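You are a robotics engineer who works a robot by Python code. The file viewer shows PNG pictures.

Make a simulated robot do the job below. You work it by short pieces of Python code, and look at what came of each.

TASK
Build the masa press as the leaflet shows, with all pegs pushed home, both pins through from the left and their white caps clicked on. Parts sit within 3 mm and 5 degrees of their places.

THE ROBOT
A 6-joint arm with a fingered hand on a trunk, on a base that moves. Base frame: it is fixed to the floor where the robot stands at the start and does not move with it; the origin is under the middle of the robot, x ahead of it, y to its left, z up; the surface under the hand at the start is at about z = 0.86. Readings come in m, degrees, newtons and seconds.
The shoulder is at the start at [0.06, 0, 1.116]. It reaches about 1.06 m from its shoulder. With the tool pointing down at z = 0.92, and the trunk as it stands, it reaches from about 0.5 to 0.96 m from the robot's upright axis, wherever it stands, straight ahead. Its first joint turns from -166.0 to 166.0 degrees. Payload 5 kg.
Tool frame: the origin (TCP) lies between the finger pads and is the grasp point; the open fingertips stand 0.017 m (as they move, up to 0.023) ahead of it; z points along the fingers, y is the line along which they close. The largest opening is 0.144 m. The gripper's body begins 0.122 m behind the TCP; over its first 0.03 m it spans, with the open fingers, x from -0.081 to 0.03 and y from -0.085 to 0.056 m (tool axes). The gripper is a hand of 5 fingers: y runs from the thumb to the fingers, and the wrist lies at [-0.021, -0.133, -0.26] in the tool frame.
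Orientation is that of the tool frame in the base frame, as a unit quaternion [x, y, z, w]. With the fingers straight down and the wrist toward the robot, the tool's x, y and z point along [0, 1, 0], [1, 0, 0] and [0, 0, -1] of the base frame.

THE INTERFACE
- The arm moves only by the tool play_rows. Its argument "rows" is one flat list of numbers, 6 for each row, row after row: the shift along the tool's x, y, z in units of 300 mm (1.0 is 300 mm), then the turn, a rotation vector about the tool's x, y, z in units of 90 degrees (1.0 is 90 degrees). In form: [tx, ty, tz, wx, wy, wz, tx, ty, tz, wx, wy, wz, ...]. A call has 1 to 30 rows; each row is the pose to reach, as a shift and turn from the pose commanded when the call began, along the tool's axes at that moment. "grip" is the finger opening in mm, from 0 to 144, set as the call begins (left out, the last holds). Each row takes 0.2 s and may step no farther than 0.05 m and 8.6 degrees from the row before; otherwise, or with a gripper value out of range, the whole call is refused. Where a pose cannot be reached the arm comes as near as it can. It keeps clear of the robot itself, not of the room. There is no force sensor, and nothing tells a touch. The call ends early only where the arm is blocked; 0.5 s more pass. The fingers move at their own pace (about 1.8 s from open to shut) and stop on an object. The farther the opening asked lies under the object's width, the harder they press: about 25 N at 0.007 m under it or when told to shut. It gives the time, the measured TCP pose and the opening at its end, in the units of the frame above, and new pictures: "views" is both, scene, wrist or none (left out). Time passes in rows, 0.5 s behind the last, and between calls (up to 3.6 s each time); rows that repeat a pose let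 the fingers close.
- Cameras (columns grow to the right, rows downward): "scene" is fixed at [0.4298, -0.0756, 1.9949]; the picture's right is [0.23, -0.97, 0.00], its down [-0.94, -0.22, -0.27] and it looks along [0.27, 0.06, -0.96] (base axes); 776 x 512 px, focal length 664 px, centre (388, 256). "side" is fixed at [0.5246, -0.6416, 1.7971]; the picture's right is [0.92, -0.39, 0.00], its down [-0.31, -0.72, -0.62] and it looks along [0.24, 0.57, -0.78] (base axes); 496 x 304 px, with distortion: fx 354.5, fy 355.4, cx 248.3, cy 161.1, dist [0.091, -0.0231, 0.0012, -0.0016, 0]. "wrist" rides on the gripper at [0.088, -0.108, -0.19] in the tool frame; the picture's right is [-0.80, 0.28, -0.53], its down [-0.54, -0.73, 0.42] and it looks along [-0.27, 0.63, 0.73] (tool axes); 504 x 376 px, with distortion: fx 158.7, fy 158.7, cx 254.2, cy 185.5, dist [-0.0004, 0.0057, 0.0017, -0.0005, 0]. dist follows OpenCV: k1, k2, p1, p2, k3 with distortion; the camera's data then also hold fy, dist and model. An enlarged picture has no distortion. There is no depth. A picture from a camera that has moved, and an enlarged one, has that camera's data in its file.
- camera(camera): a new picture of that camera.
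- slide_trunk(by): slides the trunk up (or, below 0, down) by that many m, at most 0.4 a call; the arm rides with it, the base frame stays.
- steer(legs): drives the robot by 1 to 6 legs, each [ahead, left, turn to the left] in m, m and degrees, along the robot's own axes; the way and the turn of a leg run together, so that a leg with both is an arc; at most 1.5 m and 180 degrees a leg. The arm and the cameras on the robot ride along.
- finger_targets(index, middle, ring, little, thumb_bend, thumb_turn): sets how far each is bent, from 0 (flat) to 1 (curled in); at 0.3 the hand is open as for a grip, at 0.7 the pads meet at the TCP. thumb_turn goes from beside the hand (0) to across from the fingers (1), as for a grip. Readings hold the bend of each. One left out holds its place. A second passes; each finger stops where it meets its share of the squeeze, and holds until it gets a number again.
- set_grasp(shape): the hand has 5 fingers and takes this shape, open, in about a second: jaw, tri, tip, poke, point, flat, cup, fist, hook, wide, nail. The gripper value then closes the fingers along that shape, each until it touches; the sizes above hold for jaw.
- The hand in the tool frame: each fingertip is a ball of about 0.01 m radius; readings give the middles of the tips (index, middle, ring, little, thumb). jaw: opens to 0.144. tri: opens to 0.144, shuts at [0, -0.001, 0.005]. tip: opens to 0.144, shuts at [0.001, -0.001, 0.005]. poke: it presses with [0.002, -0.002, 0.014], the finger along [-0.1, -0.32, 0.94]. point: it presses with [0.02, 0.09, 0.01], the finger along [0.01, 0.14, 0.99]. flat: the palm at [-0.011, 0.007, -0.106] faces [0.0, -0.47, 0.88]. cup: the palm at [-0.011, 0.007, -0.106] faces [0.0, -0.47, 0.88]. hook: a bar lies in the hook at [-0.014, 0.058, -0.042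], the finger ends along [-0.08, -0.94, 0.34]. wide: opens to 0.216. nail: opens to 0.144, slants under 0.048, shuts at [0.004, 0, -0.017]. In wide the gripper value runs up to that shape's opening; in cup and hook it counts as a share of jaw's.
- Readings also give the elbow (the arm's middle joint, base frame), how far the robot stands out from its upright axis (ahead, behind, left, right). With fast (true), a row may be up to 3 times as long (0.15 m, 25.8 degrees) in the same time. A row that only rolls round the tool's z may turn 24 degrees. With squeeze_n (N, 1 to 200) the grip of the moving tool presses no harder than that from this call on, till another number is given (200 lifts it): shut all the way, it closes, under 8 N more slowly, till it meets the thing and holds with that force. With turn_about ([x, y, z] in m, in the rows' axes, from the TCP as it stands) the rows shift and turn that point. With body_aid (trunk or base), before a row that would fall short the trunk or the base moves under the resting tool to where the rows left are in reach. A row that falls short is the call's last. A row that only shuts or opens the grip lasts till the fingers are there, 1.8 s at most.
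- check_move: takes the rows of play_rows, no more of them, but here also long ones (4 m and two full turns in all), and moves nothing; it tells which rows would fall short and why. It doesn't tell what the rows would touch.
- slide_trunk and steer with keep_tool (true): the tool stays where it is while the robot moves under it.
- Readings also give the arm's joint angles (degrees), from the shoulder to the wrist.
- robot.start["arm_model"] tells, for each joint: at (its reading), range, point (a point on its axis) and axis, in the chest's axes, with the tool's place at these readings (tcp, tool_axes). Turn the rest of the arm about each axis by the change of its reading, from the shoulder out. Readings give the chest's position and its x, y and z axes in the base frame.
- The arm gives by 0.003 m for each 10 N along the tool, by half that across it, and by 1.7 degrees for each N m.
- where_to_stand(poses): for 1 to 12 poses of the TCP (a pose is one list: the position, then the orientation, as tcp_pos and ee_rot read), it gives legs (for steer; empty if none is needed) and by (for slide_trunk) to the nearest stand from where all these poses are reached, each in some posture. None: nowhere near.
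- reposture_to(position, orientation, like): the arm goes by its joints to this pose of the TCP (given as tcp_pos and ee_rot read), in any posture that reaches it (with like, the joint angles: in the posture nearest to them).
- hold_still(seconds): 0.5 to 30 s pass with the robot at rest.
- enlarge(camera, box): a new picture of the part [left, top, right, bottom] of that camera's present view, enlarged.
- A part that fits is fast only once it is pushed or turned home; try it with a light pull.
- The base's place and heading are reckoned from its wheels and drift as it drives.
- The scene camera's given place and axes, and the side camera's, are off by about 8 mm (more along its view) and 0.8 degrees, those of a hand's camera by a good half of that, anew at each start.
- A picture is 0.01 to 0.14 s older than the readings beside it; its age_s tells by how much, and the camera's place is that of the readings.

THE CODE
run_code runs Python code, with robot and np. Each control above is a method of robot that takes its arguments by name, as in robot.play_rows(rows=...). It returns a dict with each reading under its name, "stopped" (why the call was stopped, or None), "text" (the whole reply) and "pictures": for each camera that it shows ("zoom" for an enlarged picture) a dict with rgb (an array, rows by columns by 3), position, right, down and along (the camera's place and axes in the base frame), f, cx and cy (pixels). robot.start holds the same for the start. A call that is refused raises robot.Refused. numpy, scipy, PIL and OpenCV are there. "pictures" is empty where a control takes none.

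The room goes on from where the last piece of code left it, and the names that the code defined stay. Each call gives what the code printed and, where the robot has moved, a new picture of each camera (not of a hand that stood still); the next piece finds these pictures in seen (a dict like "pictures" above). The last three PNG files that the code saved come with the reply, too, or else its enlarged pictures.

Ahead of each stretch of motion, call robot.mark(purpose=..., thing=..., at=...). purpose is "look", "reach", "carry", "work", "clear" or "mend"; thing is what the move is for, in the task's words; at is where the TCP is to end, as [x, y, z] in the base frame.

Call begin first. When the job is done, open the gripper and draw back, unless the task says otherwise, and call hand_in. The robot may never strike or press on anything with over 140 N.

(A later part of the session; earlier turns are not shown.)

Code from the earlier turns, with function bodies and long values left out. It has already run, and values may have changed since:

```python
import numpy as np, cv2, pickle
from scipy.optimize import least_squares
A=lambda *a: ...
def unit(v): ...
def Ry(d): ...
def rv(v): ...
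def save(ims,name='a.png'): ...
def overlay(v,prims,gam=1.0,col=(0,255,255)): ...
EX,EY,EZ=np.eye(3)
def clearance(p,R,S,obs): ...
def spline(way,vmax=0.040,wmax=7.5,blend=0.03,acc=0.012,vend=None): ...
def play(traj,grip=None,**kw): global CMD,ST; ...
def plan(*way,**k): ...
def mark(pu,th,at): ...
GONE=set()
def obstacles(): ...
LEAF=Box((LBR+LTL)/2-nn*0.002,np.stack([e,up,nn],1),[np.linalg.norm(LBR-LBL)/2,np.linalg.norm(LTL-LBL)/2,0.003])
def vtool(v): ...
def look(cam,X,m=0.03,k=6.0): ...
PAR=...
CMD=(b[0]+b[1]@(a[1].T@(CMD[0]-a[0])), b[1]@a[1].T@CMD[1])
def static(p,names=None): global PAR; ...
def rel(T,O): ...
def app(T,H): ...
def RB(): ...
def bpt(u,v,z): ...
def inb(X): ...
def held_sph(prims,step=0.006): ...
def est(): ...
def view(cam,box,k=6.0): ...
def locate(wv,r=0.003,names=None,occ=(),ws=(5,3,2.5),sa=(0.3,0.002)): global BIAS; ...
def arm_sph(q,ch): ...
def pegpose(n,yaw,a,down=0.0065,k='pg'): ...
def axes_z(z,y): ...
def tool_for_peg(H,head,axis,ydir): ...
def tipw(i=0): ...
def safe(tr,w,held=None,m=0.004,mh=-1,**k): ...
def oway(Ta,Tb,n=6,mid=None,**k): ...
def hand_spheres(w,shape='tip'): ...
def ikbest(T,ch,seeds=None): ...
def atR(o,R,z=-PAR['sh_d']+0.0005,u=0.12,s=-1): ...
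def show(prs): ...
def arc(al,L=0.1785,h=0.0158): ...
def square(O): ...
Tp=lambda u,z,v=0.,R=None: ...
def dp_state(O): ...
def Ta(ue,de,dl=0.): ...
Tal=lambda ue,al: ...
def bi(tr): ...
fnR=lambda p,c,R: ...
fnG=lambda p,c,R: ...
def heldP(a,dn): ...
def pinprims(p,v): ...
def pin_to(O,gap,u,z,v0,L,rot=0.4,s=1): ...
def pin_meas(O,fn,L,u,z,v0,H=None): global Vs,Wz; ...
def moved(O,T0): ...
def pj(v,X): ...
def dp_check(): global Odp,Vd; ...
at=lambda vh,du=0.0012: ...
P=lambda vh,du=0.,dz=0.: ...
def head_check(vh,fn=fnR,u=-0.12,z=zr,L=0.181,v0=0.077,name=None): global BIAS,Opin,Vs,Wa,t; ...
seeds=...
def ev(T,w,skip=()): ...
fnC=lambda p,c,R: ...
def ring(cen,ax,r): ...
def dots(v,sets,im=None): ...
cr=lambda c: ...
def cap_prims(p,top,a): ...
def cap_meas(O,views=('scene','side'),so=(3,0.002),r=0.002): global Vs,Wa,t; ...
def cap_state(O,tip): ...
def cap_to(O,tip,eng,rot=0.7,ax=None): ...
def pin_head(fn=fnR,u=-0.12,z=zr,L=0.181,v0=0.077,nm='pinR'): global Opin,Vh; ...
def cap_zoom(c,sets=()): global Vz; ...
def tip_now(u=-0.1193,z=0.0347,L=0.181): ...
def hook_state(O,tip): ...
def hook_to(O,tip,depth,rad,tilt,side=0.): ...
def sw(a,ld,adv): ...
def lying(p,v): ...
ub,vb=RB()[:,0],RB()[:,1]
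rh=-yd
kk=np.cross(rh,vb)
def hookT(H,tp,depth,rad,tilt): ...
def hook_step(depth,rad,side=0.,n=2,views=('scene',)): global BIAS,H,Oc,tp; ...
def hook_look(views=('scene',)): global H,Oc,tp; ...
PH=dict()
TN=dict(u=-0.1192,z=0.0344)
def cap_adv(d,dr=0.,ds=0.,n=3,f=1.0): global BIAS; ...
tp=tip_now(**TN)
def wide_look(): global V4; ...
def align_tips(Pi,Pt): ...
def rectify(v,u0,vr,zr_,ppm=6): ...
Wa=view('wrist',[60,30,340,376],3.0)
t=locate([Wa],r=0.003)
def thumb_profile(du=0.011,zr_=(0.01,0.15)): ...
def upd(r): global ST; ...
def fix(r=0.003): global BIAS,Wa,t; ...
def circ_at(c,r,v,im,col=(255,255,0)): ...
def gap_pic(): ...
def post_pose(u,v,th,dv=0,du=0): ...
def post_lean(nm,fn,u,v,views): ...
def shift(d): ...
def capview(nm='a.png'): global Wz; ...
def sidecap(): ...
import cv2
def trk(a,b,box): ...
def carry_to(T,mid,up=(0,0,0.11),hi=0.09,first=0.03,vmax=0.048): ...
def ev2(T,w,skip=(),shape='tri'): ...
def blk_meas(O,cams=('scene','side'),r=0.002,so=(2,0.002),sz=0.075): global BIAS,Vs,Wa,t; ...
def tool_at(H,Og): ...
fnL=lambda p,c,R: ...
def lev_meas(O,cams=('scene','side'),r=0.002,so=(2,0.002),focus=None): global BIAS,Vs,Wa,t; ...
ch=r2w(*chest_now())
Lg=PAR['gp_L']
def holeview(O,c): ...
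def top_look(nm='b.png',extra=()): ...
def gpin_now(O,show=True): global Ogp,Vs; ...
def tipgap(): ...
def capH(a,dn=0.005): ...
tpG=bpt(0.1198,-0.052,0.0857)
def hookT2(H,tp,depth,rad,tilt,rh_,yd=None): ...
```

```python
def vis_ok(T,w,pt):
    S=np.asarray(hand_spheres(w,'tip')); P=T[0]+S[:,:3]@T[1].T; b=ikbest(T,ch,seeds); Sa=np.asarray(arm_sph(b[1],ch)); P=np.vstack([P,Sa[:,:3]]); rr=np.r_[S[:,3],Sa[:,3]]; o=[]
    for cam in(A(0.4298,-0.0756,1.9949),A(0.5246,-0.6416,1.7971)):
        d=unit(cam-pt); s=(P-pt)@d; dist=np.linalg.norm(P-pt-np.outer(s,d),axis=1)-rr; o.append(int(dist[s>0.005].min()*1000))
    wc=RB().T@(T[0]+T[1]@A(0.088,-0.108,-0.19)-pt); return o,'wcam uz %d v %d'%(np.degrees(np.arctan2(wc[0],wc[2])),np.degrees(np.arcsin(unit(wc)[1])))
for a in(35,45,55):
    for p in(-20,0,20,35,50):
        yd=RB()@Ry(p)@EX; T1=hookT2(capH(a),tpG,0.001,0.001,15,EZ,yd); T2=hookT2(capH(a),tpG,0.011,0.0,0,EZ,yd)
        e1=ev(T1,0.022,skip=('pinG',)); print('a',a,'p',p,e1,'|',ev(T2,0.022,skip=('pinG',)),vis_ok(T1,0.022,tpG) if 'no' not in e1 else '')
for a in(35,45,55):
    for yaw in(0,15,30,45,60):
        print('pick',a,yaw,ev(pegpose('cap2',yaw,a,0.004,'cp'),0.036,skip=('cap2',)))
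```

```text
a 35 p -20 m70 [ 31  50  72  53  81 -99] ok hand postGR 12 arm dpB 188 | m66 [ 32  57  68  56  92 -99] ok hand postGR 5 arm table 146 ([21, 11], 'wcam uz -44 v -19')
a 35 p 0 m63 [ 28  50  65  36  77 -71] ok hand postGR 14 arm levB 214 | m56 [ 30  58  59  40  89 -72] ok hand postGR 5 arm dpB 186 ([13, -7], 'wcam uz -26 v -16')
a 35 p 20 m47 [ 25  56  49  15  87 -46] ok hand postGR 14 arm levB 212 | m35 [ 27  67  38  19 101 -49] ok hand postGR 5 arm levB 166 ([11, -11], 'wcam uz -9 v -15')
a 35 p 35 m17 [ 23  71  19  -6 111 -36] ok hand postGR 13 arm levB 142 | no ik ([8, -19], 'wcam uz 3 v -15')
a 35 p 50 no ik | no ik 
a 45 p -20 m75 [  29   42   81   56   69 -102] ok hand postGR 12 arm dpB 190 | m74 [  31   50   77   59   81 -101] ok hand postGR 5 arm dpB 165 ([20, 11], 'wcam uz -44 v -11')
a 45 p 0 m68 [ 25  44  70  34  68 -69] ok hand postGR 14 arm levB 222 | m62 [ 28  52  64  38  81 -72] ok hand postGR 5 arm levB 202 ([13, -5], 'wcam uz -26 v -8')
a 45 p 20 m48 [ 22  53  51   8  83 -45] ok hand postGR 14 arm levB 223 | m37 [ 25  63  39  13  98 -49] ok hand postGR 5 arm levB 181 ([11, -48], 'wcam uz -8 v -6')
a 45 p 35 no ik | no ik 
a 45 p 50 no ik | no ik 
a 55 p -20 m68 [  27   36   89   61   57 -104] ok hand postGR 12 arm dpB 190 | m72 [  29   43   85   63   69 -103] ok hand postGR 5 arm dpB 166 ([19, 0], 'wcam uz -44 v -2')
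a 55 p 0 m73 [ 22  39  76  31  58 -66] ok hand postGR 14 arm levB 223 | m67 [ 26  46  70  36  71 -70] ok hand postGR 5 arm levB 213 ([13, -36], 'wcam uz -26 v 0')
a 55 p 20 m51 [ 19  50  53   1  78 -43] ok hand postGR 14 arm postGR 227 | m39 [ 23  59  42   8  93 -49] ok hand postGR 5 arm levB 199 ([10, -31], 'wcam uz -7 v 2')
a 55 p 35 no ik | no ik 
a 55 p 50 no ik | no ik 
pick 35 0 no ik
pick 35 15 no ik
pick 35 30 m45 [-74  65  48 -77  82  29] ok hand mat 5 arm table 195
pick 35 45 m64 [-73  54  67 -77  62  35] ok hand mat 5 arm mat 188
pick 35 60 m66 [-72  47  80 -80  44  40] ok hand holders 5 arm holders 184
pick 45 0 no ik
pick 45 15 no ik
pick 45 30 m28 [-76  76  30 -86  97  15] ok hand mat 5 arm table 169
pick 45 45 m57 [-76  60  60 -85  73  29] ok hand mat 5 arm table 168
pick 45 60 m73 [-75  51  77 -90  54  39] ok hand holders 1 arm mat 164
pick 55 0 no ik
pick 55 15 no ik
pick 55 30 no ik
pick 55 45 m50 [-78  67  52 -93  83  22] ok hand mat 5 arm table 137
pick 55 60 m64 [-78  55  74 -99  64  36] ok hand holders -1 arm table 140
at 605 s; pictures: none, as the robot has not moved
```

```python
for a,ps in((40,(-30,-40,-50)),(48,(-30,-40,-50)),(-45,(135,145,160)),(-35,(135,145))):
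    for p in ps:
        yd=RB()@Ry(p)@EX; T1=hookT2(capH(a),tpG,0.001,0.001,18,EZ,yd); T2=hookT2(capH(a),tpG,0.011,0.0,0,EZ,yd)
        e1=ev(T1,0.022,skip=('pinG',)); print('a',a,'p',p,e1,'|',ev(T2,0.036,skip=('pinG','postGR')),vis_ok(T1,0.022,tpG) if 'no' not in e1 else '')
for a in(-45,):
    for yaw in(5,20,35,50):
        print('pick',a,yaw,ev(pegpose('cap2',yaw,a,0.004,'cp'),0.036,skip=('cap2',)))
for a in(40,45):
    for yaw in(45,50,55):
        print('pick',a,yaw,ev(pegpose('cap2',yaw,a,0.004,'cp'),0.036,skip=('cap2','mat','table')))
```

```text
a 40 p -30 m77 [ 31  46  80 -76 -78 109] ok hand postGR 11 arm dpB 176 | m72 [  32   55   75   63   92 -115] ok hand dpB 15 arm table 132 ([21, 12], 'wcam uz -52 v -15')
a 40 p -40 m77 [ 32  49  80 -67 -86 100] ok hand postGR 10 arm dpB 160 | m65 [ 33  58  76 -53 -99 112] ok hand dpB 11 arm table 98 ([15, 13], 'wcam uz -60 v -17')
a 40 p -50 m68 [ 33  53  78 -58 -95  94] ok hand postGR 9 arm table 140 | m56 [  33   61   75  -43 -108  107] ok hand dpB 8 arm table 62 ([14, 13], 'wcam uz -69 v -20')
a 48 p -30 m69 [  29   40   87   66   68 -119] ok hand postGR 10 arm dpB 171 | m74 [  32   49   83   68   83 -117] ok hand dpB 15 arm dpB 142 ([20, 8], 'wcam uz -52 v -8')
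a 48 p -40 m68 [ 31  43  88 -66 -77  89] ok hand postGR 10 arm dpB 150 | m72 [ 32  51  84 -54 -91 101] ok hand dpB 11 arm table 120 ([15, 4], 'wcam uz -61 v -11')
a 48 p -50 m69 [ 32  47  87 -57 -88  82] ok hand postGR 9 arm dpB 133 | m63 [  33   55   84  -44 -100   96] ok hand dpB 9 arm table 81 ([14, 0], 'wcam uz -70 v -13')
a -45 p 135 m47 [ 17  51  50 -21 108  88] ok hand postGR 11 arm postGR 227 | m36 [ 23  61  39 -15 124  75] ok hand dpB 7 arm levB 190 ([14, -19], 'wcam uz 7 v -40')
a -45 p 145 m22 [ 16  65  24 -41 137  80] ok hand postGR 12 arm levB 173 | no ik ([9, -14], 'wcam uz 14 v -41')
a -45 p 160 no ik | no ik 
a -35 p 135 m25 [ 19  65  27 -31 133  69] ok hand postGR 11 arm levB 176 | no ik ([14, -41], 'wcam uz 16 v -45')
a -35 p 145 no ik | no ik 
pick -45 5 m38 [-58  38 107  31 -25  49] ok hand holders 1 arm holders 122
pick -45 20 m36 [-52  39 104 -20 -24  84] ok hand mat 1 arm holders 105
pick -45 35 m48 [-46  43  97 -60 -32 113] ok hand mat 1 arm holders 98
pick -45 50 m68 [-43  50  84  75  46 -73] ok hand mat 1 arm holders 109
pick 40 45 m61 [-75  57  63 -81  68  33] ok hand holders 7 arm holders 186
pick 40 50 m67 [-74  54  69 -82  61  35] ok hand holders 5 arm holders 183
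pick 40 55 m72 [-74  51  74 -83  55  37] ok hand holders 4 arm holders 180
pick 45 45 m57 [-76  60  60 -85  73  29] ok hand holders 7 arm holders 182
pick 45 50 m64 [-76  57  66 -86  66  33] ok hand holders 5 arm holders 178
pick 45 55 m70 [-75  53  72 -88  60  36] ok hand holders 3 arm holders 174
at 605 s; pictures: none, as the robot has not moved
```

```python
pg,Rg=pegpose('cap2',47,45,0.005,'cp'); pg=pg-Rg[:,2]*A(1,1,0)*0.002
T0=shift(vb*0.003); tr0=[shift(vb*0.001),shift(vb*0.002),T0]
way=[(T0[0]+vb*0.03+EZ*0.01,T0[1])]+oway((T0[0]+vb*0.07+EZ*0.035,T0[1]),(pg+[0.01,0,0.10],Rg),mid=(0.80,0.17,1.07),qb=A(-76,55,60,-85,73,29))+[(pg+[0,0,0.026],Rg)]
tr=spline([T0]+way,vmax=0.048,wmax=8.2,blend=0.025); r=safe(tr,0.038,m=0.003,skip=('pinG',))
mark('clear','green pin',T0[0]); play(tr0)
mark('reach','white cap',pg); play(tr,grip=38,squeeze_n=200); BIAS=(np.zeros(3),np.eye(3)); fix(0.006)
c=A(PAR['cap2_x'],PAR['cap2_y'],PAR['cp_z']); print('tips - cap top',[np.round((tipw(i)-c)*1000,1) for i in(0,4)])
save([overlay(look(k,c,0.05,k=6).around(c,0.04,450),static(PAR),0.8) for k in('wrist','side','scene')],'a.png')
gpin_now(Ogp)
```

```text
rows 21 | hand [('holders', 18, 20), ('cap2', 20, 20), ('postGL', 25, 0), ('mat', 30, 20)] | held [] | ik bad [] | q end [-76.  57.  63. -84.  71.  28.] max dq [4. 3. 3. 1. 4. 3.] min|q5| 58.0
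t 605.6 tcp [ 0.9086 -0.1992  0.9944] err mm [-0.2 -2.4  3. ] deg [-0.68  0.21 -0.16] w 0.0407 tips [-0.0004, 0.0298, 0.0062] [-0.0011, -0.0311, 0.0037] q [-20.  30.  97. -89.  59.  19.] chest z 1.1167
t 610.8 tcp [0.6264 0.432  0.9123] err mm [ 0.6 -3.9 -2.2] deg [-0.52  0.23 -0.06] w 0.0407 tips [-0.0004, 0.0298, 0.0062] [-0.0011, -0.0311, 0.0037] q [-76.  56.  64. -84.  71.  28.] chest z 1.1158
fit [('wrist', 269, 0.37)]
v1019 adj deg [-0.1   0.09 -0.03] mm [0.9 3.8 0.6] | tool-cmd mm [ 1.4 -0.2 -1.7] deg [-0.62  0.32 -0.1 ]
tips board [[-55.9, 759.5, 8.7], [-109.9, 772.5, 69.1], [-108.1, 764.2, 94.2], [-106.8, 759.4, 111.9], [-104.8, 723.3, 11.7]] bias [ 1.4 -0.2 -1.7]
tips - cap top [array([22. , 22.3, 18.4]), array([-20.5, -21.3,  21.4])]
fit [('scene', 216, 0.49), ('side', 208, 0.45)]
part d: deg [0.07 0.01 0.06] mm [ 0.  -0.1  0. ] sd [0.23 0.3  0.14] [0.14 0.08 0.25]
tip du,gap,dz mm [  0.1 -93.   -0.6] | head du,out,dz [ 0.6 13.  -1.5] | axis deg u,z [-0.3  0.5]
at 611 s; pictures: scene, wrist, side, a.png, b.png
```

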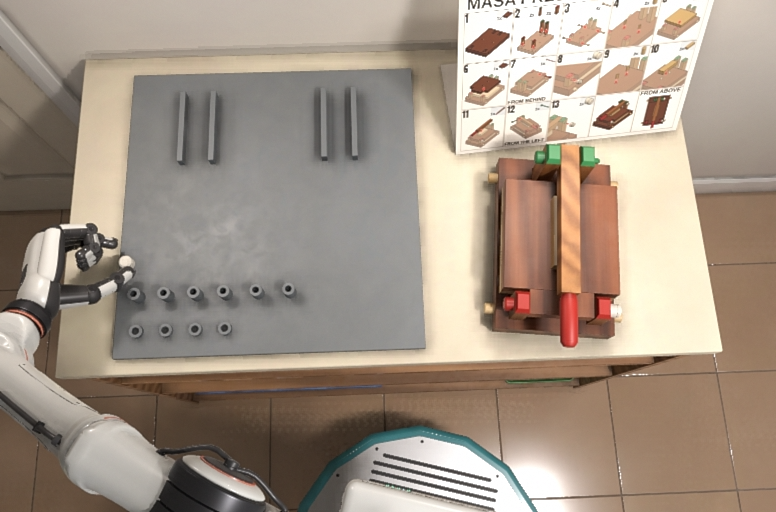

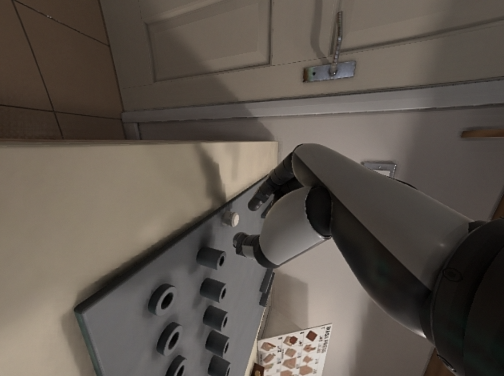

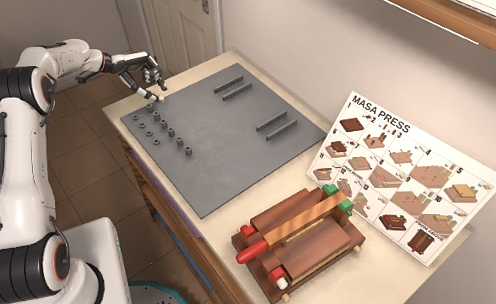

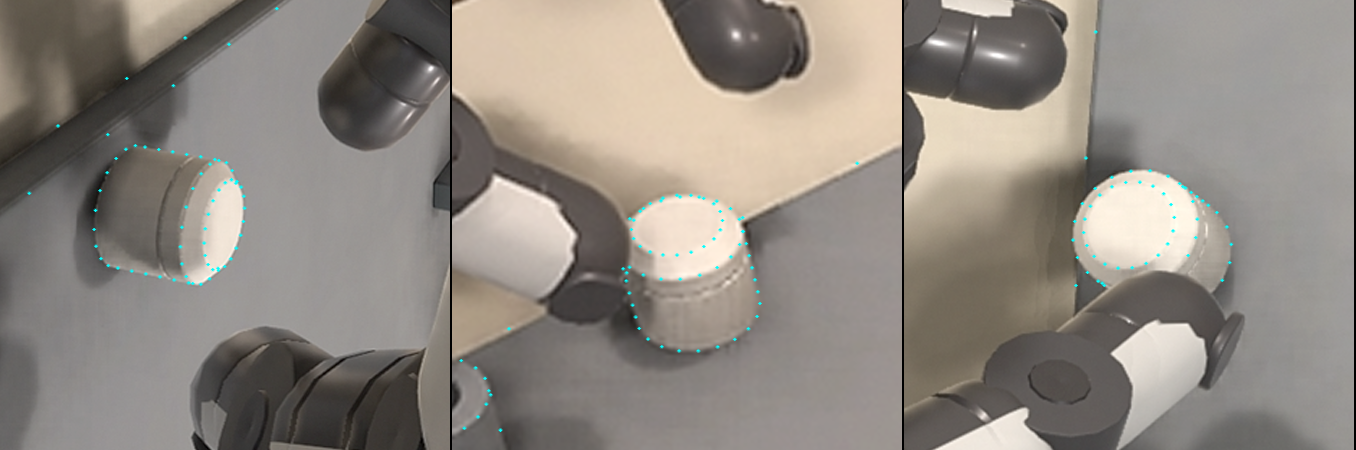

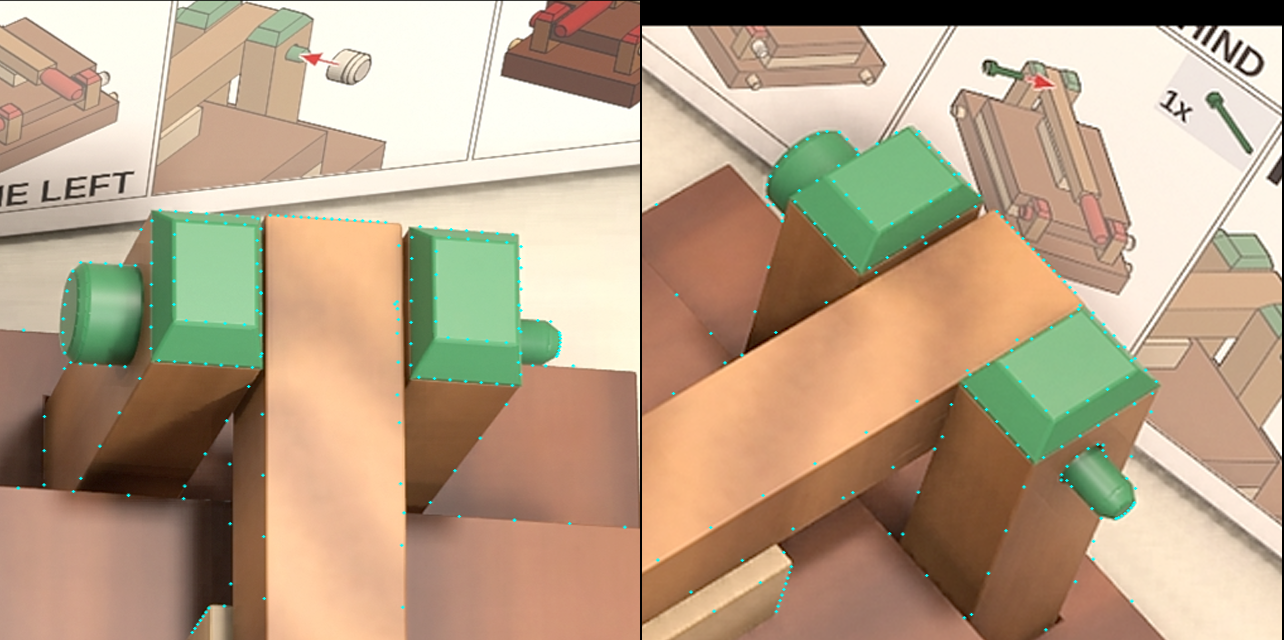

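```python
play(plan((pg-BIAS[0],Rg),vmax=0.012)); play([CMD],grip=8,squeeze_n=12); GONE.add('cap2')
Oc=(A(PAR['cap2_x'],PAR['cap2_y'],PAR['cp_z']),axes_z(-EZ,Rg[:,1])); Oc,H=cap_meas(Oc,so=(1.5,0.0015))
```

```text
t 611.8 tcp [0.6226 0.4315 0.8877] err mm [-1.8 -4.6 -2.5] deg [-0.52  0.23 -0.06] w 0.0403 tips [-0.0004, 0.0298, 0.0062] [0.0002, -0.0302, 0.0037] q [-76.  58.  64. -85.  70.  31.] chest z 1.1159
t 613.1 tcp [0.6226 0.4312 0.8878] err mm [-1.8 -4.9 -2.4] deg [-0.53  0.28  0.31] w 0.0154 tips [0.0009, 0.0177, 0.0066] [0.0, -0.0195, 0.0046] q [-76.  57.  64. -85.  70.  31.] chest z 1.1159
fit [('wrist', 184, 0.35), ('wrist', 10, 0.08)]
v1025 adj deg [-0.    0.15 -0.23] mm [1.5 3.7 1.7] | tool-cmd mm [-0.3 -1.2 -0.7] deg [-0.53  0.43  0.08]
coarse [-1.3 -1.7  0.3]
fit [('wrist', 218, 0.39), ('wrist', 38, 0.52), ('scene', 119, 0.29), ('side', 153, 0.31)]
v1025 adj deg [ 0.02 -0.   -0.42] mm [2.3 3.3 1.7] | tool-cmd mm [ 0.5 -1.6 -0.7] deg [-0.51  0.28 -0.11]
part d: deg [0.03 0.96 0.  ] mm [-0.5 -0.8  0. ] sd [0.45 0.42 1.5 ] [0.08 0.09 0.13]
in tool [-4.2 -1.9  2.9] [ 0.7177 -0.0012  0.6964] a 45.9 tips [[0.9, 19.6, 6.2], [1.8, -17.6, 4.2]]
at 613 s; pictures: scene, wrist, side, a.png
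```

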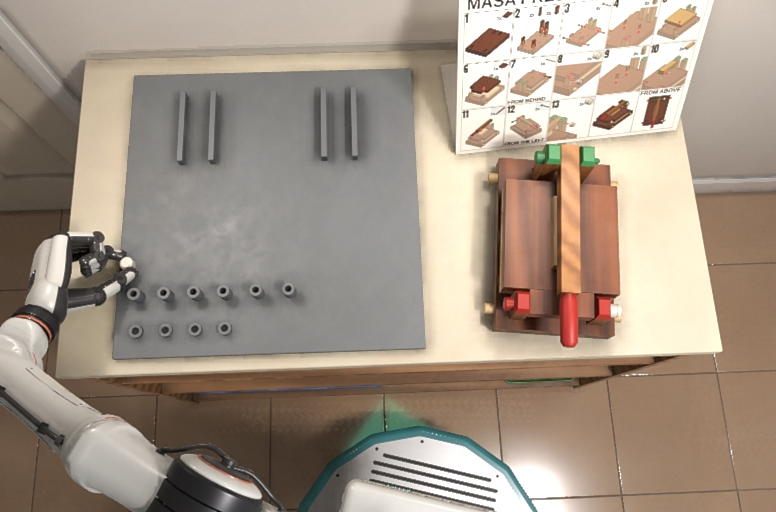

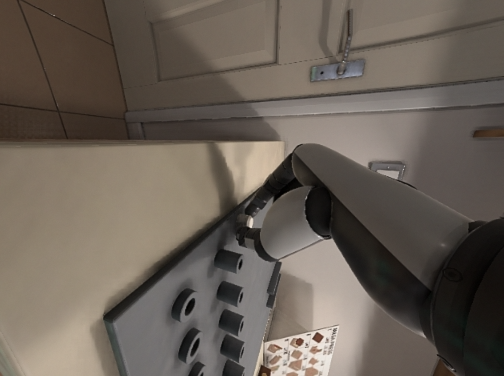

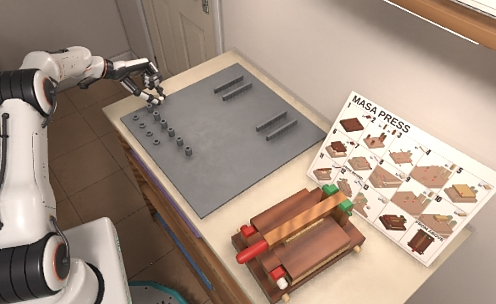

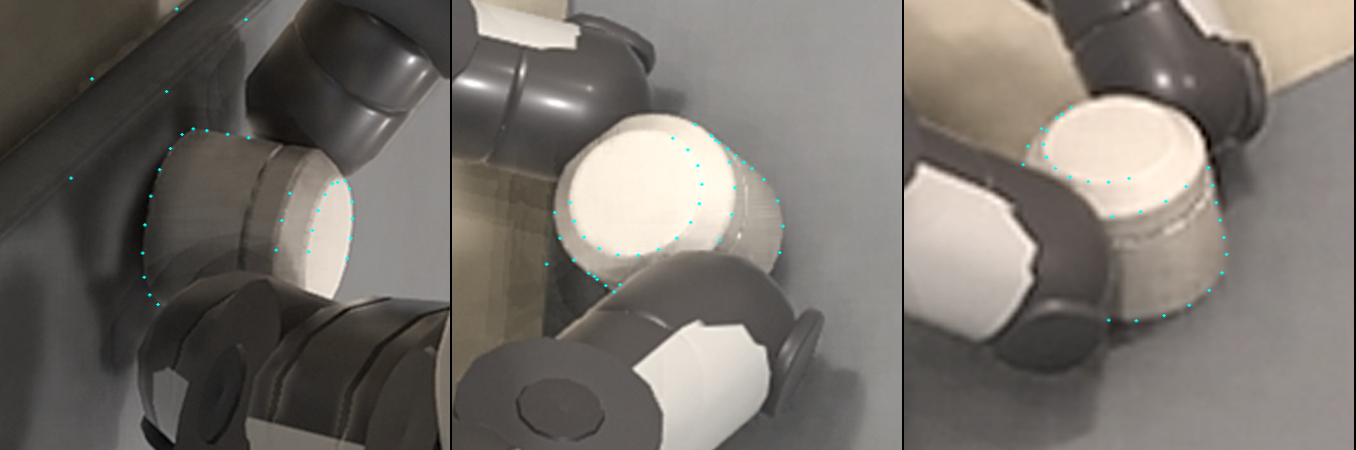

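```python
tpG=Ogp[0]+Ogp[1][:,2]*Lg; print(inb(tpG)*1000); tpG=bpt(0.1199,inb(tpG)[1],0.0857)
ydG=RB()@Ry(-35)@EX
T=hookT2(H,tpG,-0.008,0.002,18,EZ,ydG); Bp=(A(-0.001,-0.002,0.002),rv(np.radians(A(-0.6,0.3,0))))
Tc=(T[0]-Bp[0],Bp[1].T@T[1])
way=[shift(A(0,0,0.04))]+oway(shift(A(0.02,-0.01,0.11)),(Tc[0]-vb*0.03+[0,0,0.075],Tc[1]),n=8,mid=(0.85,0.02,1.12),qb=A(30,40,82,62,72,-120))+[(Tc[0]-vb*0.018+EZ*0.012,Tc[1]),Tc]
tr=plan(*way,vmax=0.048,wmax=8.2,blend=0.02); r=safe(tr,0.022,held=held_sph(fnC(PAR,*H)),m=0.003)
print(np.round(r[0][::2]).astype(int))
obs=obstacles(); print([round(min(clearance(p,R,hand_spheres(0.022,'tip'),obs).values())*1000) for p,R in tr])
```

```text
[119.8929 -53.0271  85.7014]
rows 28 | hand [('mat', 10, 0), ('holders', 13, 0), ('pinG', 17, 27), ('postGR', 19, 27)] | held [('mat', 2, 0), ('pinG', 3, 27), ('table', 12, 0), ('postGR', 16, 27)] | ik bad [] | q end [  31.   44.   84.   66.   76. -125.] max dq [ 7.  3.  7. 10.  7. 11.] min|q5| 70.0
[[ -76   57   64  -85   70   31]
 [ -76   55   63  -84   72   28]
 [ -74   49   63  -81   73   19]
 [ -66   46   58  -68   82   -2]
 [ -55   45   51  -58   92  -21]
 [ -44   46   44  -50  104  -38]
 [ -31   49   35  -43  115  -54]
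 [ -18   51   31  -32  121  -65]
 [  -4   50   35  -16  117  -72]
 [   8   46   45    3  107  -78]
 [  19   43   57   22   95  -87]
 [  27   41   67   40   86  -99]
 [  33   41   77   57   80 -114]
 [  33   44   81   63   78 -123]
 [  31   44   84   66   76 -125]]
[16, 30, 57, 98, 122, 144, 160, 171, 183, 193, 203, 211, 199, 158, 132, 124, 131, 121, 97, 83, 74, 62, 58, 68, 53, 36, 24, 17]
at 613 s; pictures: none, as the robot has not moved
```

```python
way=[shift(A(0,0,0.04))]+oway(shift(A(0.02,-0.01,0.10)),(Tc[0]-vb*0.03+[0,0,0.07],Tc[1]),n=8,mid=(0.80,0.01,1.11),qb=A(30,40,82,62,72,-120))+[(Tc[0]-vb*0.018+EZ*0.012,Tc[1]),Tc]
tr=plan(*way,vmax=0.048,wmax=8.2,blend=0.02); r=safe(tr,0.022,held=held_sph(fnC(PAR,*H)),m=0.003)
mark('carry','white cap',Tc[0]); play(tr); BIAS=Bp
rh=EZ.copy(); kk=-ub
Oc,H=cap_meas(app(est(),H),r=0.003); hook_state(Oc,tpG)
```

```text
rows 27 | hand [('mat', 10, 0), ('holders', 13, 0), ('pinG', 17, 26), ('postGR', 19, 26)] | held [('mat', 2, 0), ('pinG', 3, 26), ('table', 13, 0), ('postGR', 16, 26)] | ik bad [] | q end [  31.   44.   84.   66.   76. -125.] max dq [ 7.  4.  4.  9.  6. 10.] min|q5| 70.0
t 619.6 tcp [ 0.9569 -0.3441  1.0004] err mm [-1.2 -2.2  4.1] deg [-0.48  0.36 -0.06] w 0.0152 tips [0.0009, 0.0158, 0.0059] [0.0, -0.0195, 0.0046] q [  31.   43.   85.   66.   76. -125.] chest z 1.1156
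fit [('wrist', 348, 0.29), ('wrist', 64, 0.51)]
v1029 adj deg [-0.05  0.21  0.02] mm [ 0.1 -1.6  1.6] | tool-cmd mm [-0.9 -3.6  3.6] deg [-0.65  0.51  0.02]
fit [('wrist', 378, 0.31), ('wrist', 94, 0.49), ('scene', 162, 0.64), ('side', 128, 0.47)]
v1029 adj deg [-0.05  0.22  0.02] mm [ 0.1 -1.6  1.6] | tool-cmd mm [-0.9 -3.6  3.6] deg [-0.65  0.52  0.02]
part d: deg [-1.79 -0.11  0.51] mm [ 0.3 -0.2 -0.4] sd [0.68 2.81 1.09] [0.17 0.09 0.16]
in tool [-4.8 -1.4  4.6] [ 0.7023 -0.0249  0.7115] a 44.6 tips [[3.1, 17.3, 4.5], [3.6, -18.0, 3.8]]
mouth: depth -9.49 radial 1.76 side -0.98 | tilt 19.8 side tilt 0.5 | lead depth -7.75
at 620 s; pictures: scene, wrist, side, a.png
```

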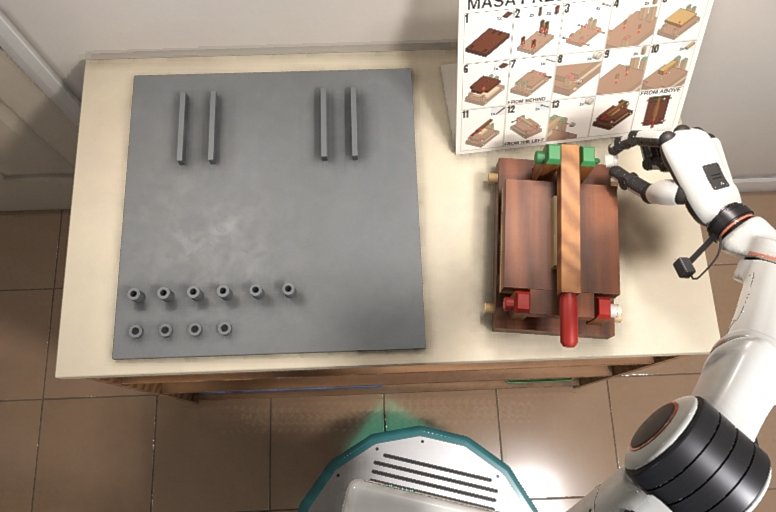

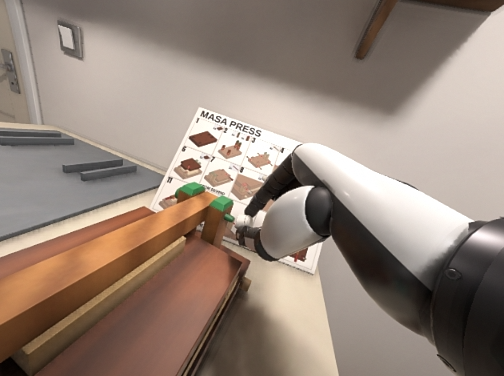

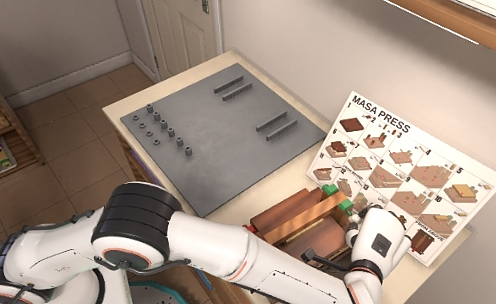

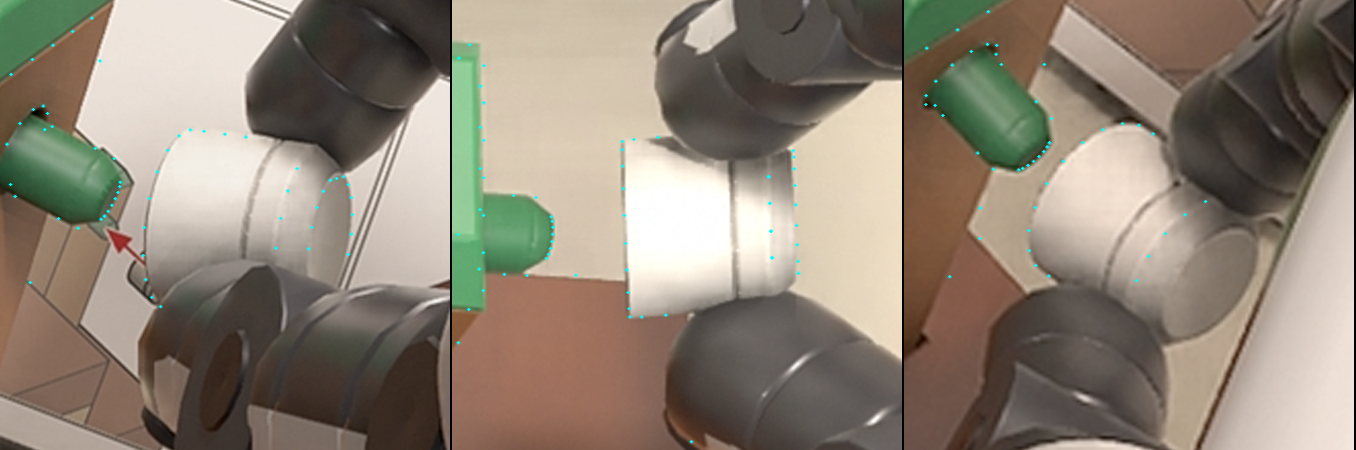

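```python
from scipy.ndimage import map_coordinates as mc, gaussian_filter as gf
def zooms(c,m=0.024,px=720):
    global Wa,t,BIAS
    Wa=view('wrist',[60,30,340,340],3.0); Wz_=look('wrist',c,m+0.006,k=6); t=locate([Wa,Wz_],r=0.003,occ=fnC(PAR,*Oc)); BIAS=(t[0]-CMD[0],t[1]@CMD[1].T)
    vs=[Wz_]+[look(k,c,m+0.008,k=6) for k in('scene','side')]
    return [v.around(c,m,px) for v in vs]
def campos(v):
    try: return v.pose()[0]
    except Exception: return v.pose[0]
Z=zooms(tpG-vb*0.006)
print([campos(v) for v in Z],[v.f for v in Z])
def cap_rings(O): return [(ring(O[0]+O[1][:,2]*s,O[1][:,2],r),c) for s,r,c in((0,0.008,(255,0,0)),(0.003,0.011,(255,0,0)),(0.0075,0.011,(0,0,255)),(0.020,0.011,(255,0,0)),(0.020,0.00515,(255,0,255)))]
def pin_rings(tp,ax=None):
    ax=vb if ax is None else ax; return [(ring(tp+ax*s,ax,r),(255,255,0)) for s,r in((0,0.003),(0.003,0.005),(0.012,0.005))]
save([dots(v,cap_rings(Oc)+pin_rings(tpG)) for v in Z[:2]],'a.png'); save([dots(Z[2],cap_rings(Oc)+pin_rings(tpG)),Z[0].rgb],'b.png')
```

```text
fit [('wrist', 347, 0.29), ('wrist', 90, 0.46)]
v1033 adj deg [0.01 0.03 0.  ] mm [-0. -0.  0.] | tool-cmd mm [-0.9 -3.6  3.6] deg [-0.64  0.54  0.02]
[array([ 0.7653, -0.4146,  1.1262]), array([ 0.4296, -0.0688,  1.9993]), array([ 0.5239, -0.6422,  1.7974])] [np.float64(3673.7219365548503), np.float64(16552.028779964683), np.float64(13845.5598181308)]
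at 620 s; pictures: a.png, b.png
```

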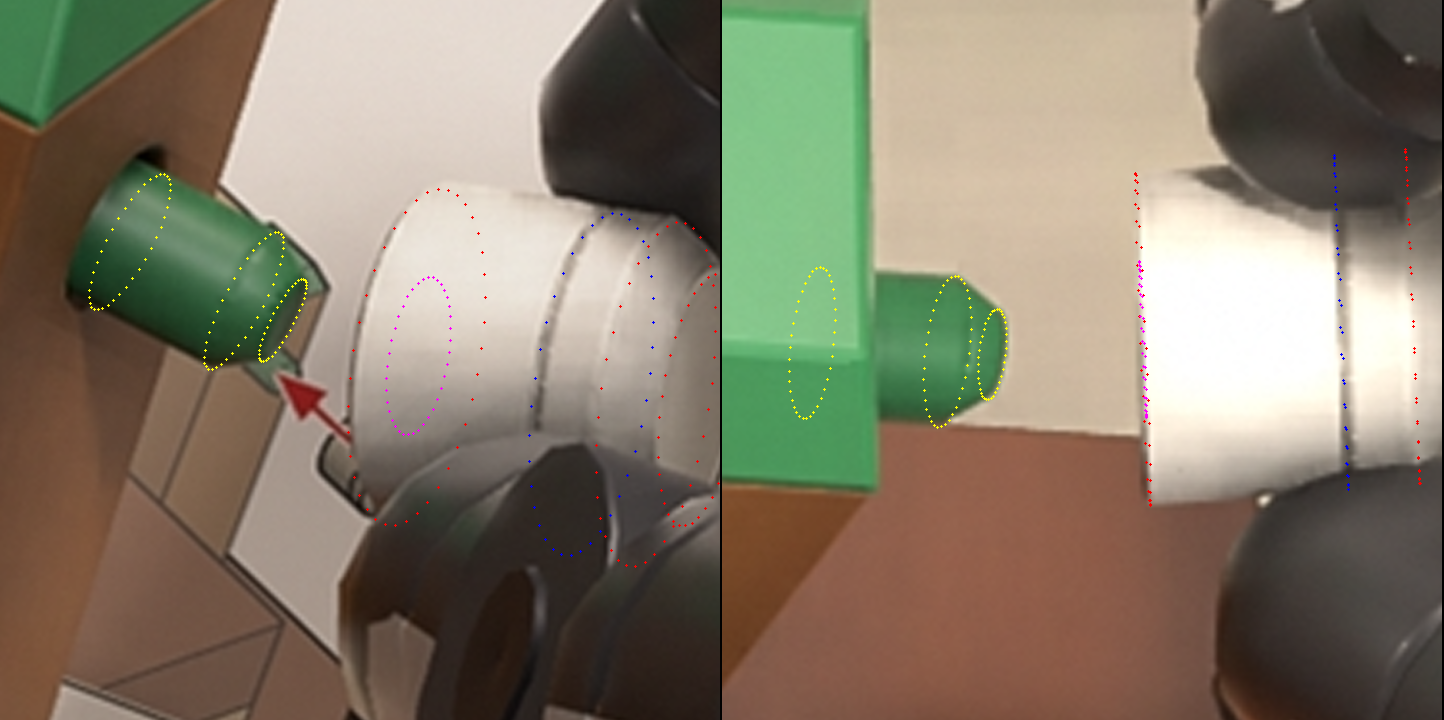

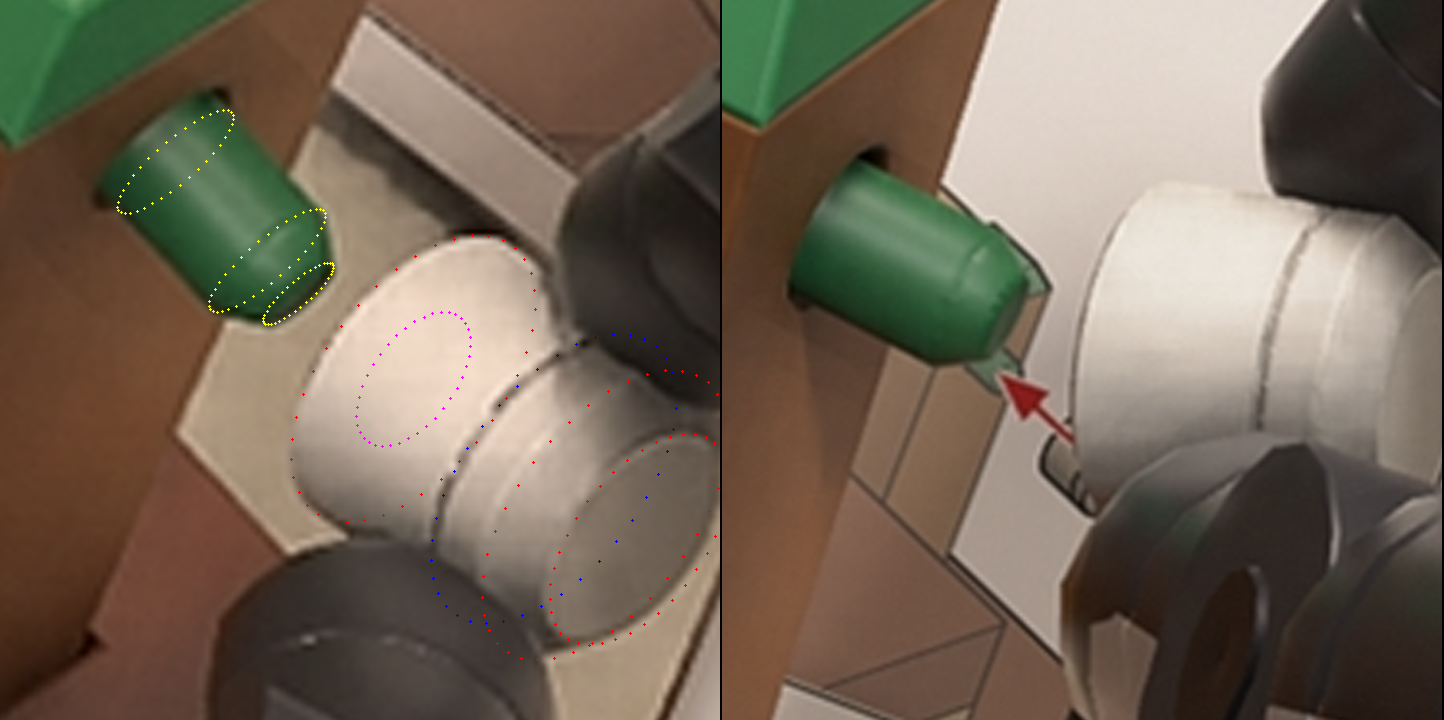

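```python
def sil_pts(c,ax,r,s0,s1,cam,n):
    out=[]
    for s in np.linspace(s0,s1,n):
        p=c+ax*s; w=cam-p; w=w-ax*(w@ax); d=np.linalg.norm(w); w/=d; e=np.cross(ax,w); sn=r/d
        for sg in(1,-1): nrm=w*sn+e*sg*np.sqrt(1-sn*sn); out.append((p+nrm*r,ax))
    return out
def ring_pts(c,ax,r,cam,n,front=True,lim=0.15):
    R=axes_z(ax,EZ); out=[]
    for a in np.linspace(0,2*np.pi,n,endpoint=False):
        nrm=R[:,0]*np.cos(a)+R[:,1]*np.sin(a); p=c+nrm*r
        if (not front) or nrm@unit(cam-p)>lim: out.append((p,np.cross(ax,nrm)))
    return out
def feats_cap(c,ax,cam):
    F=[(p,t_,'e') for p,t_ in sil_pts(c,ax,0.011,0.009,0.0192,cam,12)]+[(p,t_,'l') for p,t_ in ring_pts(c+ax*0.0074,ax,0.011,cam,60,lim=0.3)]+[(p,t_,'e') for p,t_ in ring_pts(c+ax*0.020,ax,0.011,cam,60,lim=0.05)]
    if -ax@unit(cam-c)>0.15: F+=[(p,t_,'e') for p,t_ in ring_pts(c,ax,0.008,cam,30,front=False)]
    return F
def feats_pin(c,ax,cam):
    F=[(p,t_,'e') for p,t_ in sil_pts(c,ax,0.005,0.0035,0.0125,cam,14)]
    R=axes_z(ax,EZ)
    F+=[(p,t_,'e') for p,t_ in ring_pts(c,ax,0.003,cam,24,front=False) if (p-c)@(cam-c-ax*((cam-c)@ax))*np.sign(ax@(cam-c))>0]
    return F
def edge_obs(v,F,w,ok):
    g=gf(v.rgb.astype(float),(1.2,1.2,0)); P=np.array([f[0] for f in F]); T_=np.array([f[1] for f in F]); q=pj(v,P); tq=pj(v,P+T_*1e-4)-q; tq/=np.linalg.norm(tq,axis=1)[:,None]+1e-12; nq=tq[:,::-1]*A(1,-1)
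    s=np.arange(-w,w+.01,0.5); obs=[]
    for i,f in enumerate(F):
        if not(8<q[i,0]<v.rgb.shape[1]-8 and 8<q[i,1]<v.rgb.shape[0]-8) or not ok(v,P[i],q[i]): obs.append(None); continue
        X=q[i]+s[:,None,None]*nq[i]+np.arange(-3,4,2)[None,:,None]*tq[i]; I=np.stack([mc(g[...,k],[X[...,1],X[...,0]],order=1).mean(1) for k in range(3)],1)
        if f[2]=='e': sc=np.linalg.norm(np.gradient(I,axis=0),axis=1)*2
        else: L_=I.mean(1); sc=np.minimum(np.roll(L_,12),np.roll(L_,-12))-L_; sc[:12]=0; sc[-12:]=0; sc=sc/3
        j=sc.argmax(); obs.append((q[i]+s[j]*nq[i],nq[i]) if sc[j]>2.0 and 0<j<len(s)-1 else None)
    return obs
def relfit(Z,feats,c,ax,free_ax,ok,ws=(12,9),show=None):
    e1=unit(np.cross(ax,EZ)); e2=np.cross(ax,e1); x=np.zeros(5)
    pose=lambda x:(c+x[:3]*1e-3,unit(ax+e1*x[3]*0.01745+e2*x[4]*0.01745))
    for w in ws:
        cc,aa=pose(x); Fs=[feats(cc,aa,campos(v)) for v in Z]; OB=[edge_obs(v,F,w+(6 if False else 0),ok) for v,F in zip(Z,Fs)]
        def res_(y):
            c2,a2=pose(y); M=rv(np.cross(aa,a2)); r=[]
            for v,F,ob in zip(Z,Fs,OB):
                idx=[i for i,o in enumerate(ob) if o is not None]
                if idx: q=pj(v,(np.array([F[i][0] for i in idx])-cc)@M.T+c2); r+=[(q[k]-ob[i][0])@ob[i][1]/1.5 for k,i in enumerate(idx)]
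            return np.r_[r,y[:3]/2,y[3:]/free_ax]
        s=least_squares(res_,x,loss='cauchy',f_scale=1.0); x=s.x
    sd=np.sqrt(np.diag(np.linalg.inv(s.jac.T@s.jac))); print('  n',[sum(o is not None for o in ob) for ob in OB],'move',x.round(2),'sd',sd.round(2),'mad',np.median(np.abs(s.fun)).round(2))
    if show is not None:
        for im,ob in zip(show,OB):
            for o in ob:
                if o is not None: cv2.circle(im,tuple(np.int32(np.round(o[0]))),2,(0,255,255),-1)
    return pose(x)
def occl(v,P,spheres):
    cam=campos(v); d=cam-P; L=np.linalg.norm(d); d=d/L; s=(spheres[:,:3]-P)@d; dist=np.linalg.norm(spheres[:,:3]-P-np.outer(np.clip(s,0,L),d),axis=1); return (dist<spheres[:,3]).any()
def darknear(v,q,r=9,th_=85):
    x,y=int(q[0]),int(q[1]); p=v.rgb[max(0,y-r):y+r,max(0,x-r):x+r].astype(float); return ((p.max(2)<th_)&(np.ptp(p,axis=2)<22)).mean()>0.12
def hook_fit(Z,pin=True):
    global Oc,H,tpG,axG
    ims=[v.rgb.copy() for v in Z]
    m=Oc[0]+Oc[1][:,2]*0.020
    capS=np.array([np.r_[Oc[0]+Oc[1][:,2]*s+ (Oc[1][:,0]*np.cos(a)+Oc[1][:,1]*np.sin(a))*0.0095,0.002] for s in np.arange(0.002,0.0195,0.002) for a in np.linspace(0,6.28,24)])
    def okp(v,P,q):
        if occl(v,P,capS): return False
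        d=campos(v)-P; b=inb(P); db=RB().T@d
        if db[1]>0:
            k=(-0.040-b[1])/db[1]; X=b+db*k
            if X[2]<0.107 and abs(X[0]-0.12)<0.019: return False
        return True
    if pin: tpG,axG=relfit(Z,feats_pin,tpG,vb,0.3,okp,show=ims)
    c,ax=relfit(Z,feats_cap,Oc[0],Oc[1][:,2],3,lambda v,P,q:not darknear(v,q),ws=(14,11),show=ims); Oc=(c,axes_z(ax,Oc[1][:,1])); H=rel(vtool(Z[0]),Oc)
    print('tip',(inb(tpG)*1000).round(2),'mouth',(inb(c+ax*0.02)*1000).round(2)); hook_state(Oc,tpG)
    save([dots(v,cap_rings(Oc)+pin_rings(tpG),im) for v,im in zip(Z,ims)],'a.png')
hook_fit(Z)
```

```text
n [39, 22, 40] move [-0.09 -0.07  0.23 -0.16  0.16] sd [0.06 0.05 0.08 0.35 0.37] mad 0.72
  n [56, 56, 63] move [-0.2  -0.15  0.09  0.5  -0.29] sd [0.06 0.03 0.08 0.19 0.24] mad 0.82
tip [119.8  -53.08  85.93] mouth [120.84 -62.6   87.65]
mouth: depth -9.52 radial 1.72 side -1.04 | tilt 19.5 side tilt 0.0 | lead depth -7.80
at 620 s; pictures: none, as the robot has not moved
```

```python
def hk_look():
    global Oc,Z
    Z=zooms(tpG-vb*0.006,px=640); Oc=app(t,H); hook_fit(Z)
def hk_step(depth,rad,side=0.,n=2,lat_first=True):
    m=Oc[0]+Oc[1][:,2]*0.020; d=tpG+vb*depth+rh*rad+kk*side-m; p0=CMD[0].copy(); lat=d-vb*(d@vb)
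    mark('work','white cap',p0+d); play([(p0+lat+vb*(d@vb)*(i+1)/n,CMD[1]) for i in range(n)]); hk_look()
hk_step(-0.0008,0.0010,n=3)
```

```text
t 620.6 tcp [ 0.9534 -0.3372  0.9973] err mm [-2.3 -3.7  1.7] deg [-0.48  0.36 -0.06] w 0.0152 tips [0.0009, 0.0158, 0.0059] [0.0, -0.0195, 0.0046] q [  31.   42.   86.   66.   75. -126.] chest z 1.1155
fit [('wrist', 361, 0.34), ('wrist', 83, 0.5)]
v1037 adj deg [-0.05 -0.08 -0.03] mm [-0.3 -0.5 -0.4] | tool-cmd mm [-1.2 -4.2  3.3] deg [-0.69  0.45 -0.01]
  n [27, 20, 24] move [-0.03  0.26  0.   -0.26  0.01] sd [0.08 0.05 0.09 0.49 0.29] mad 0.37
  n [65, 55, 63] move [-0.14 -0.17  0.59 -0.34  0.11] sd [0.06 0.04 0.08 0.2  0.24] mad 0.76
tip [119.81 -52.82  85.93] mouth [119.12 -54.53  87.11]
mouth: depth -1.71 radial 1.18 side 0.70 | tilt 19.7 side tilt 0.3 | lead depth 0.02
at 621 s; pictures: scene, wrist, side, a.png
```

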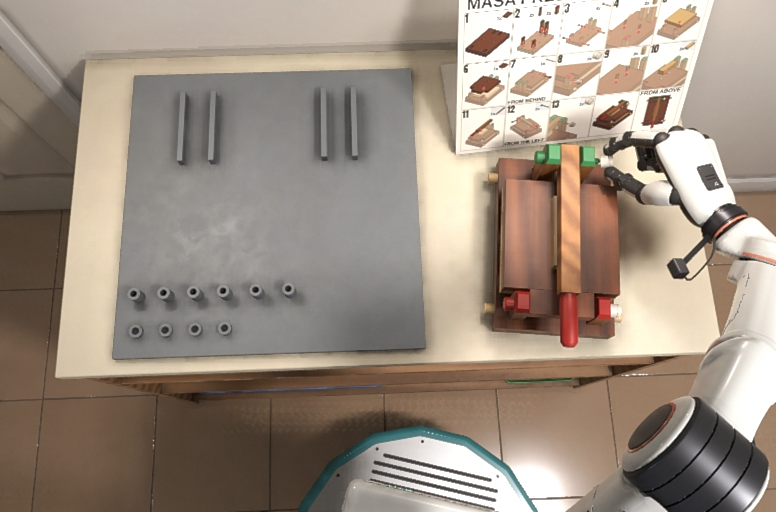

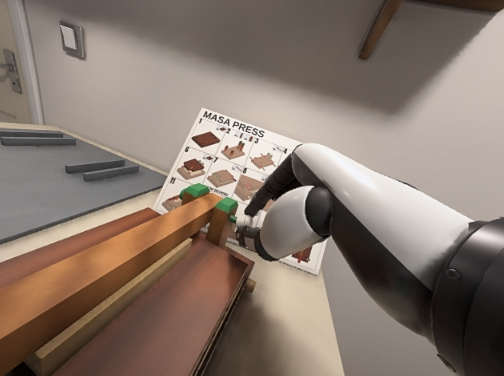

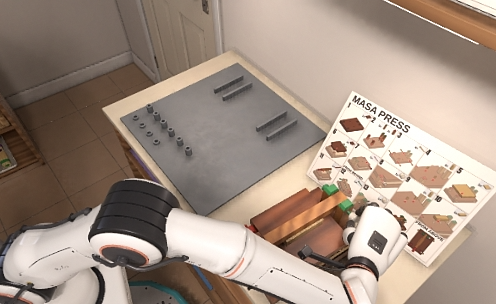

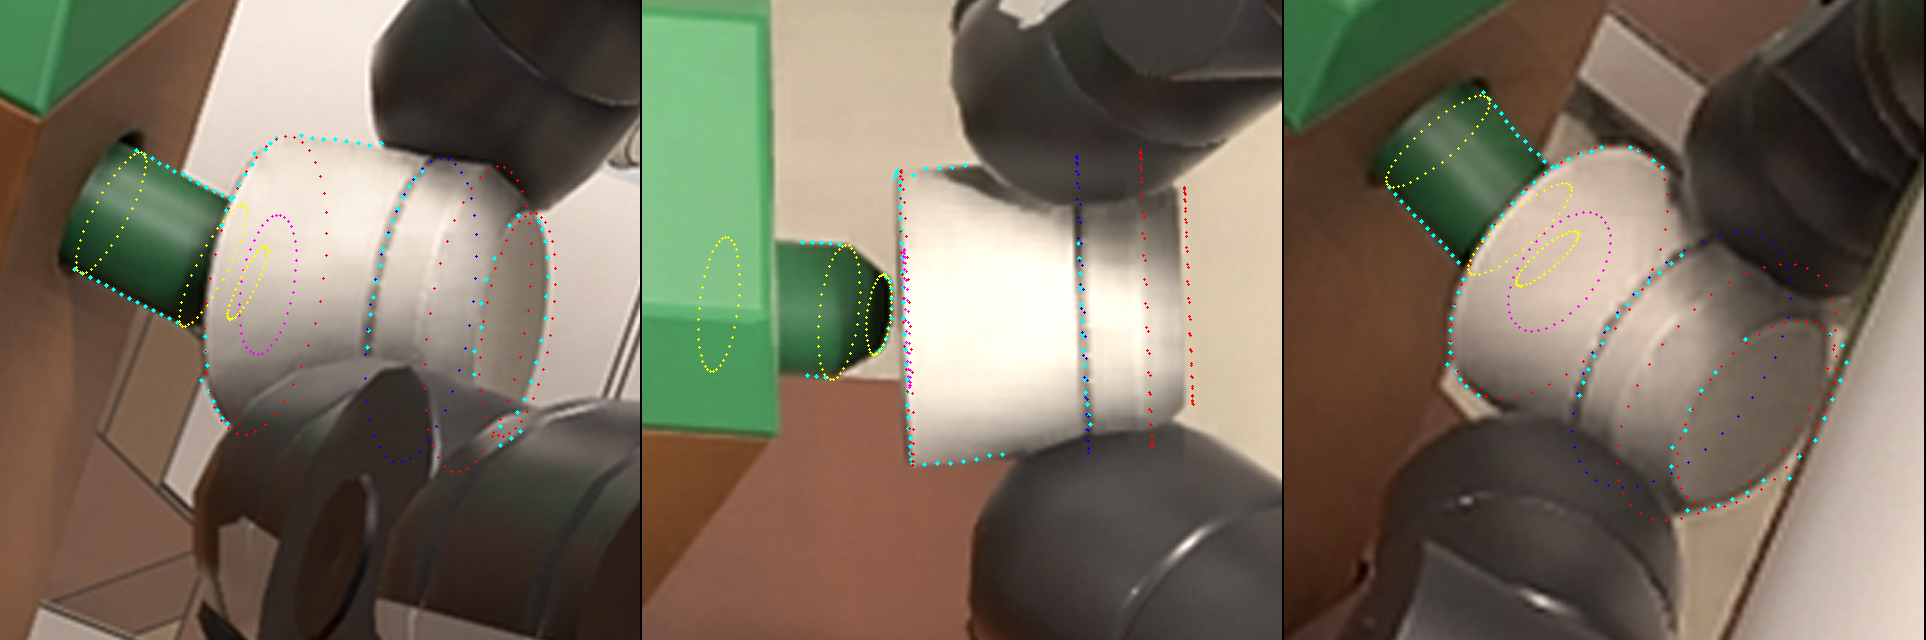

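```python
tpG=bpt(0.1198,-0.0530,0.08593); hk_step(0.0008,0.0009,side=0.0001,n=2)
```

```text
t 621.4 tcp [ 0.9539 -0.3339  0.9991] err mm [-2.  -2.8  3.8] deg [-0.48  0.36 -0.06] w 0.0152 tips [0.0009, 0.0158, 0.0059] [0.0, -0.0195, 0.0046] q [  31.   42.   87.   67.   75. -126.] chest z 1.1156
fit [('wrist', 363, 0.38), ('wrist', 80, 0.62)]
v1041 adj deg [0.02 0.02 0.  ] mm [0.5 1.2 0.9] | tool-cmd mm [-0.7 -3.   4.2] deg [-0.67  0.47 -0.  ]
  n [22, 10, 15] move [ 0.11  0.02  0.24 -0.2   0.18] sd [0.34 1.97 0.13 0.5  0.48] mad 0.64
  n [60, 49, 67] move [-0.09 -0.04  0.05  0.41  0.15] sd [0.05 0.03 0.08 0.17 0.23] mad 0.7
tip [119.92 -53.    86.17] mouth [120.44 -51.11  87.71]
mouth: depth 1.89 radial 1.54 side -0.53 | tilt 19.8 side tilt -0.1 | lead depth 3.63
at 621 s; pictures: scene, wrist, side, a.png
```

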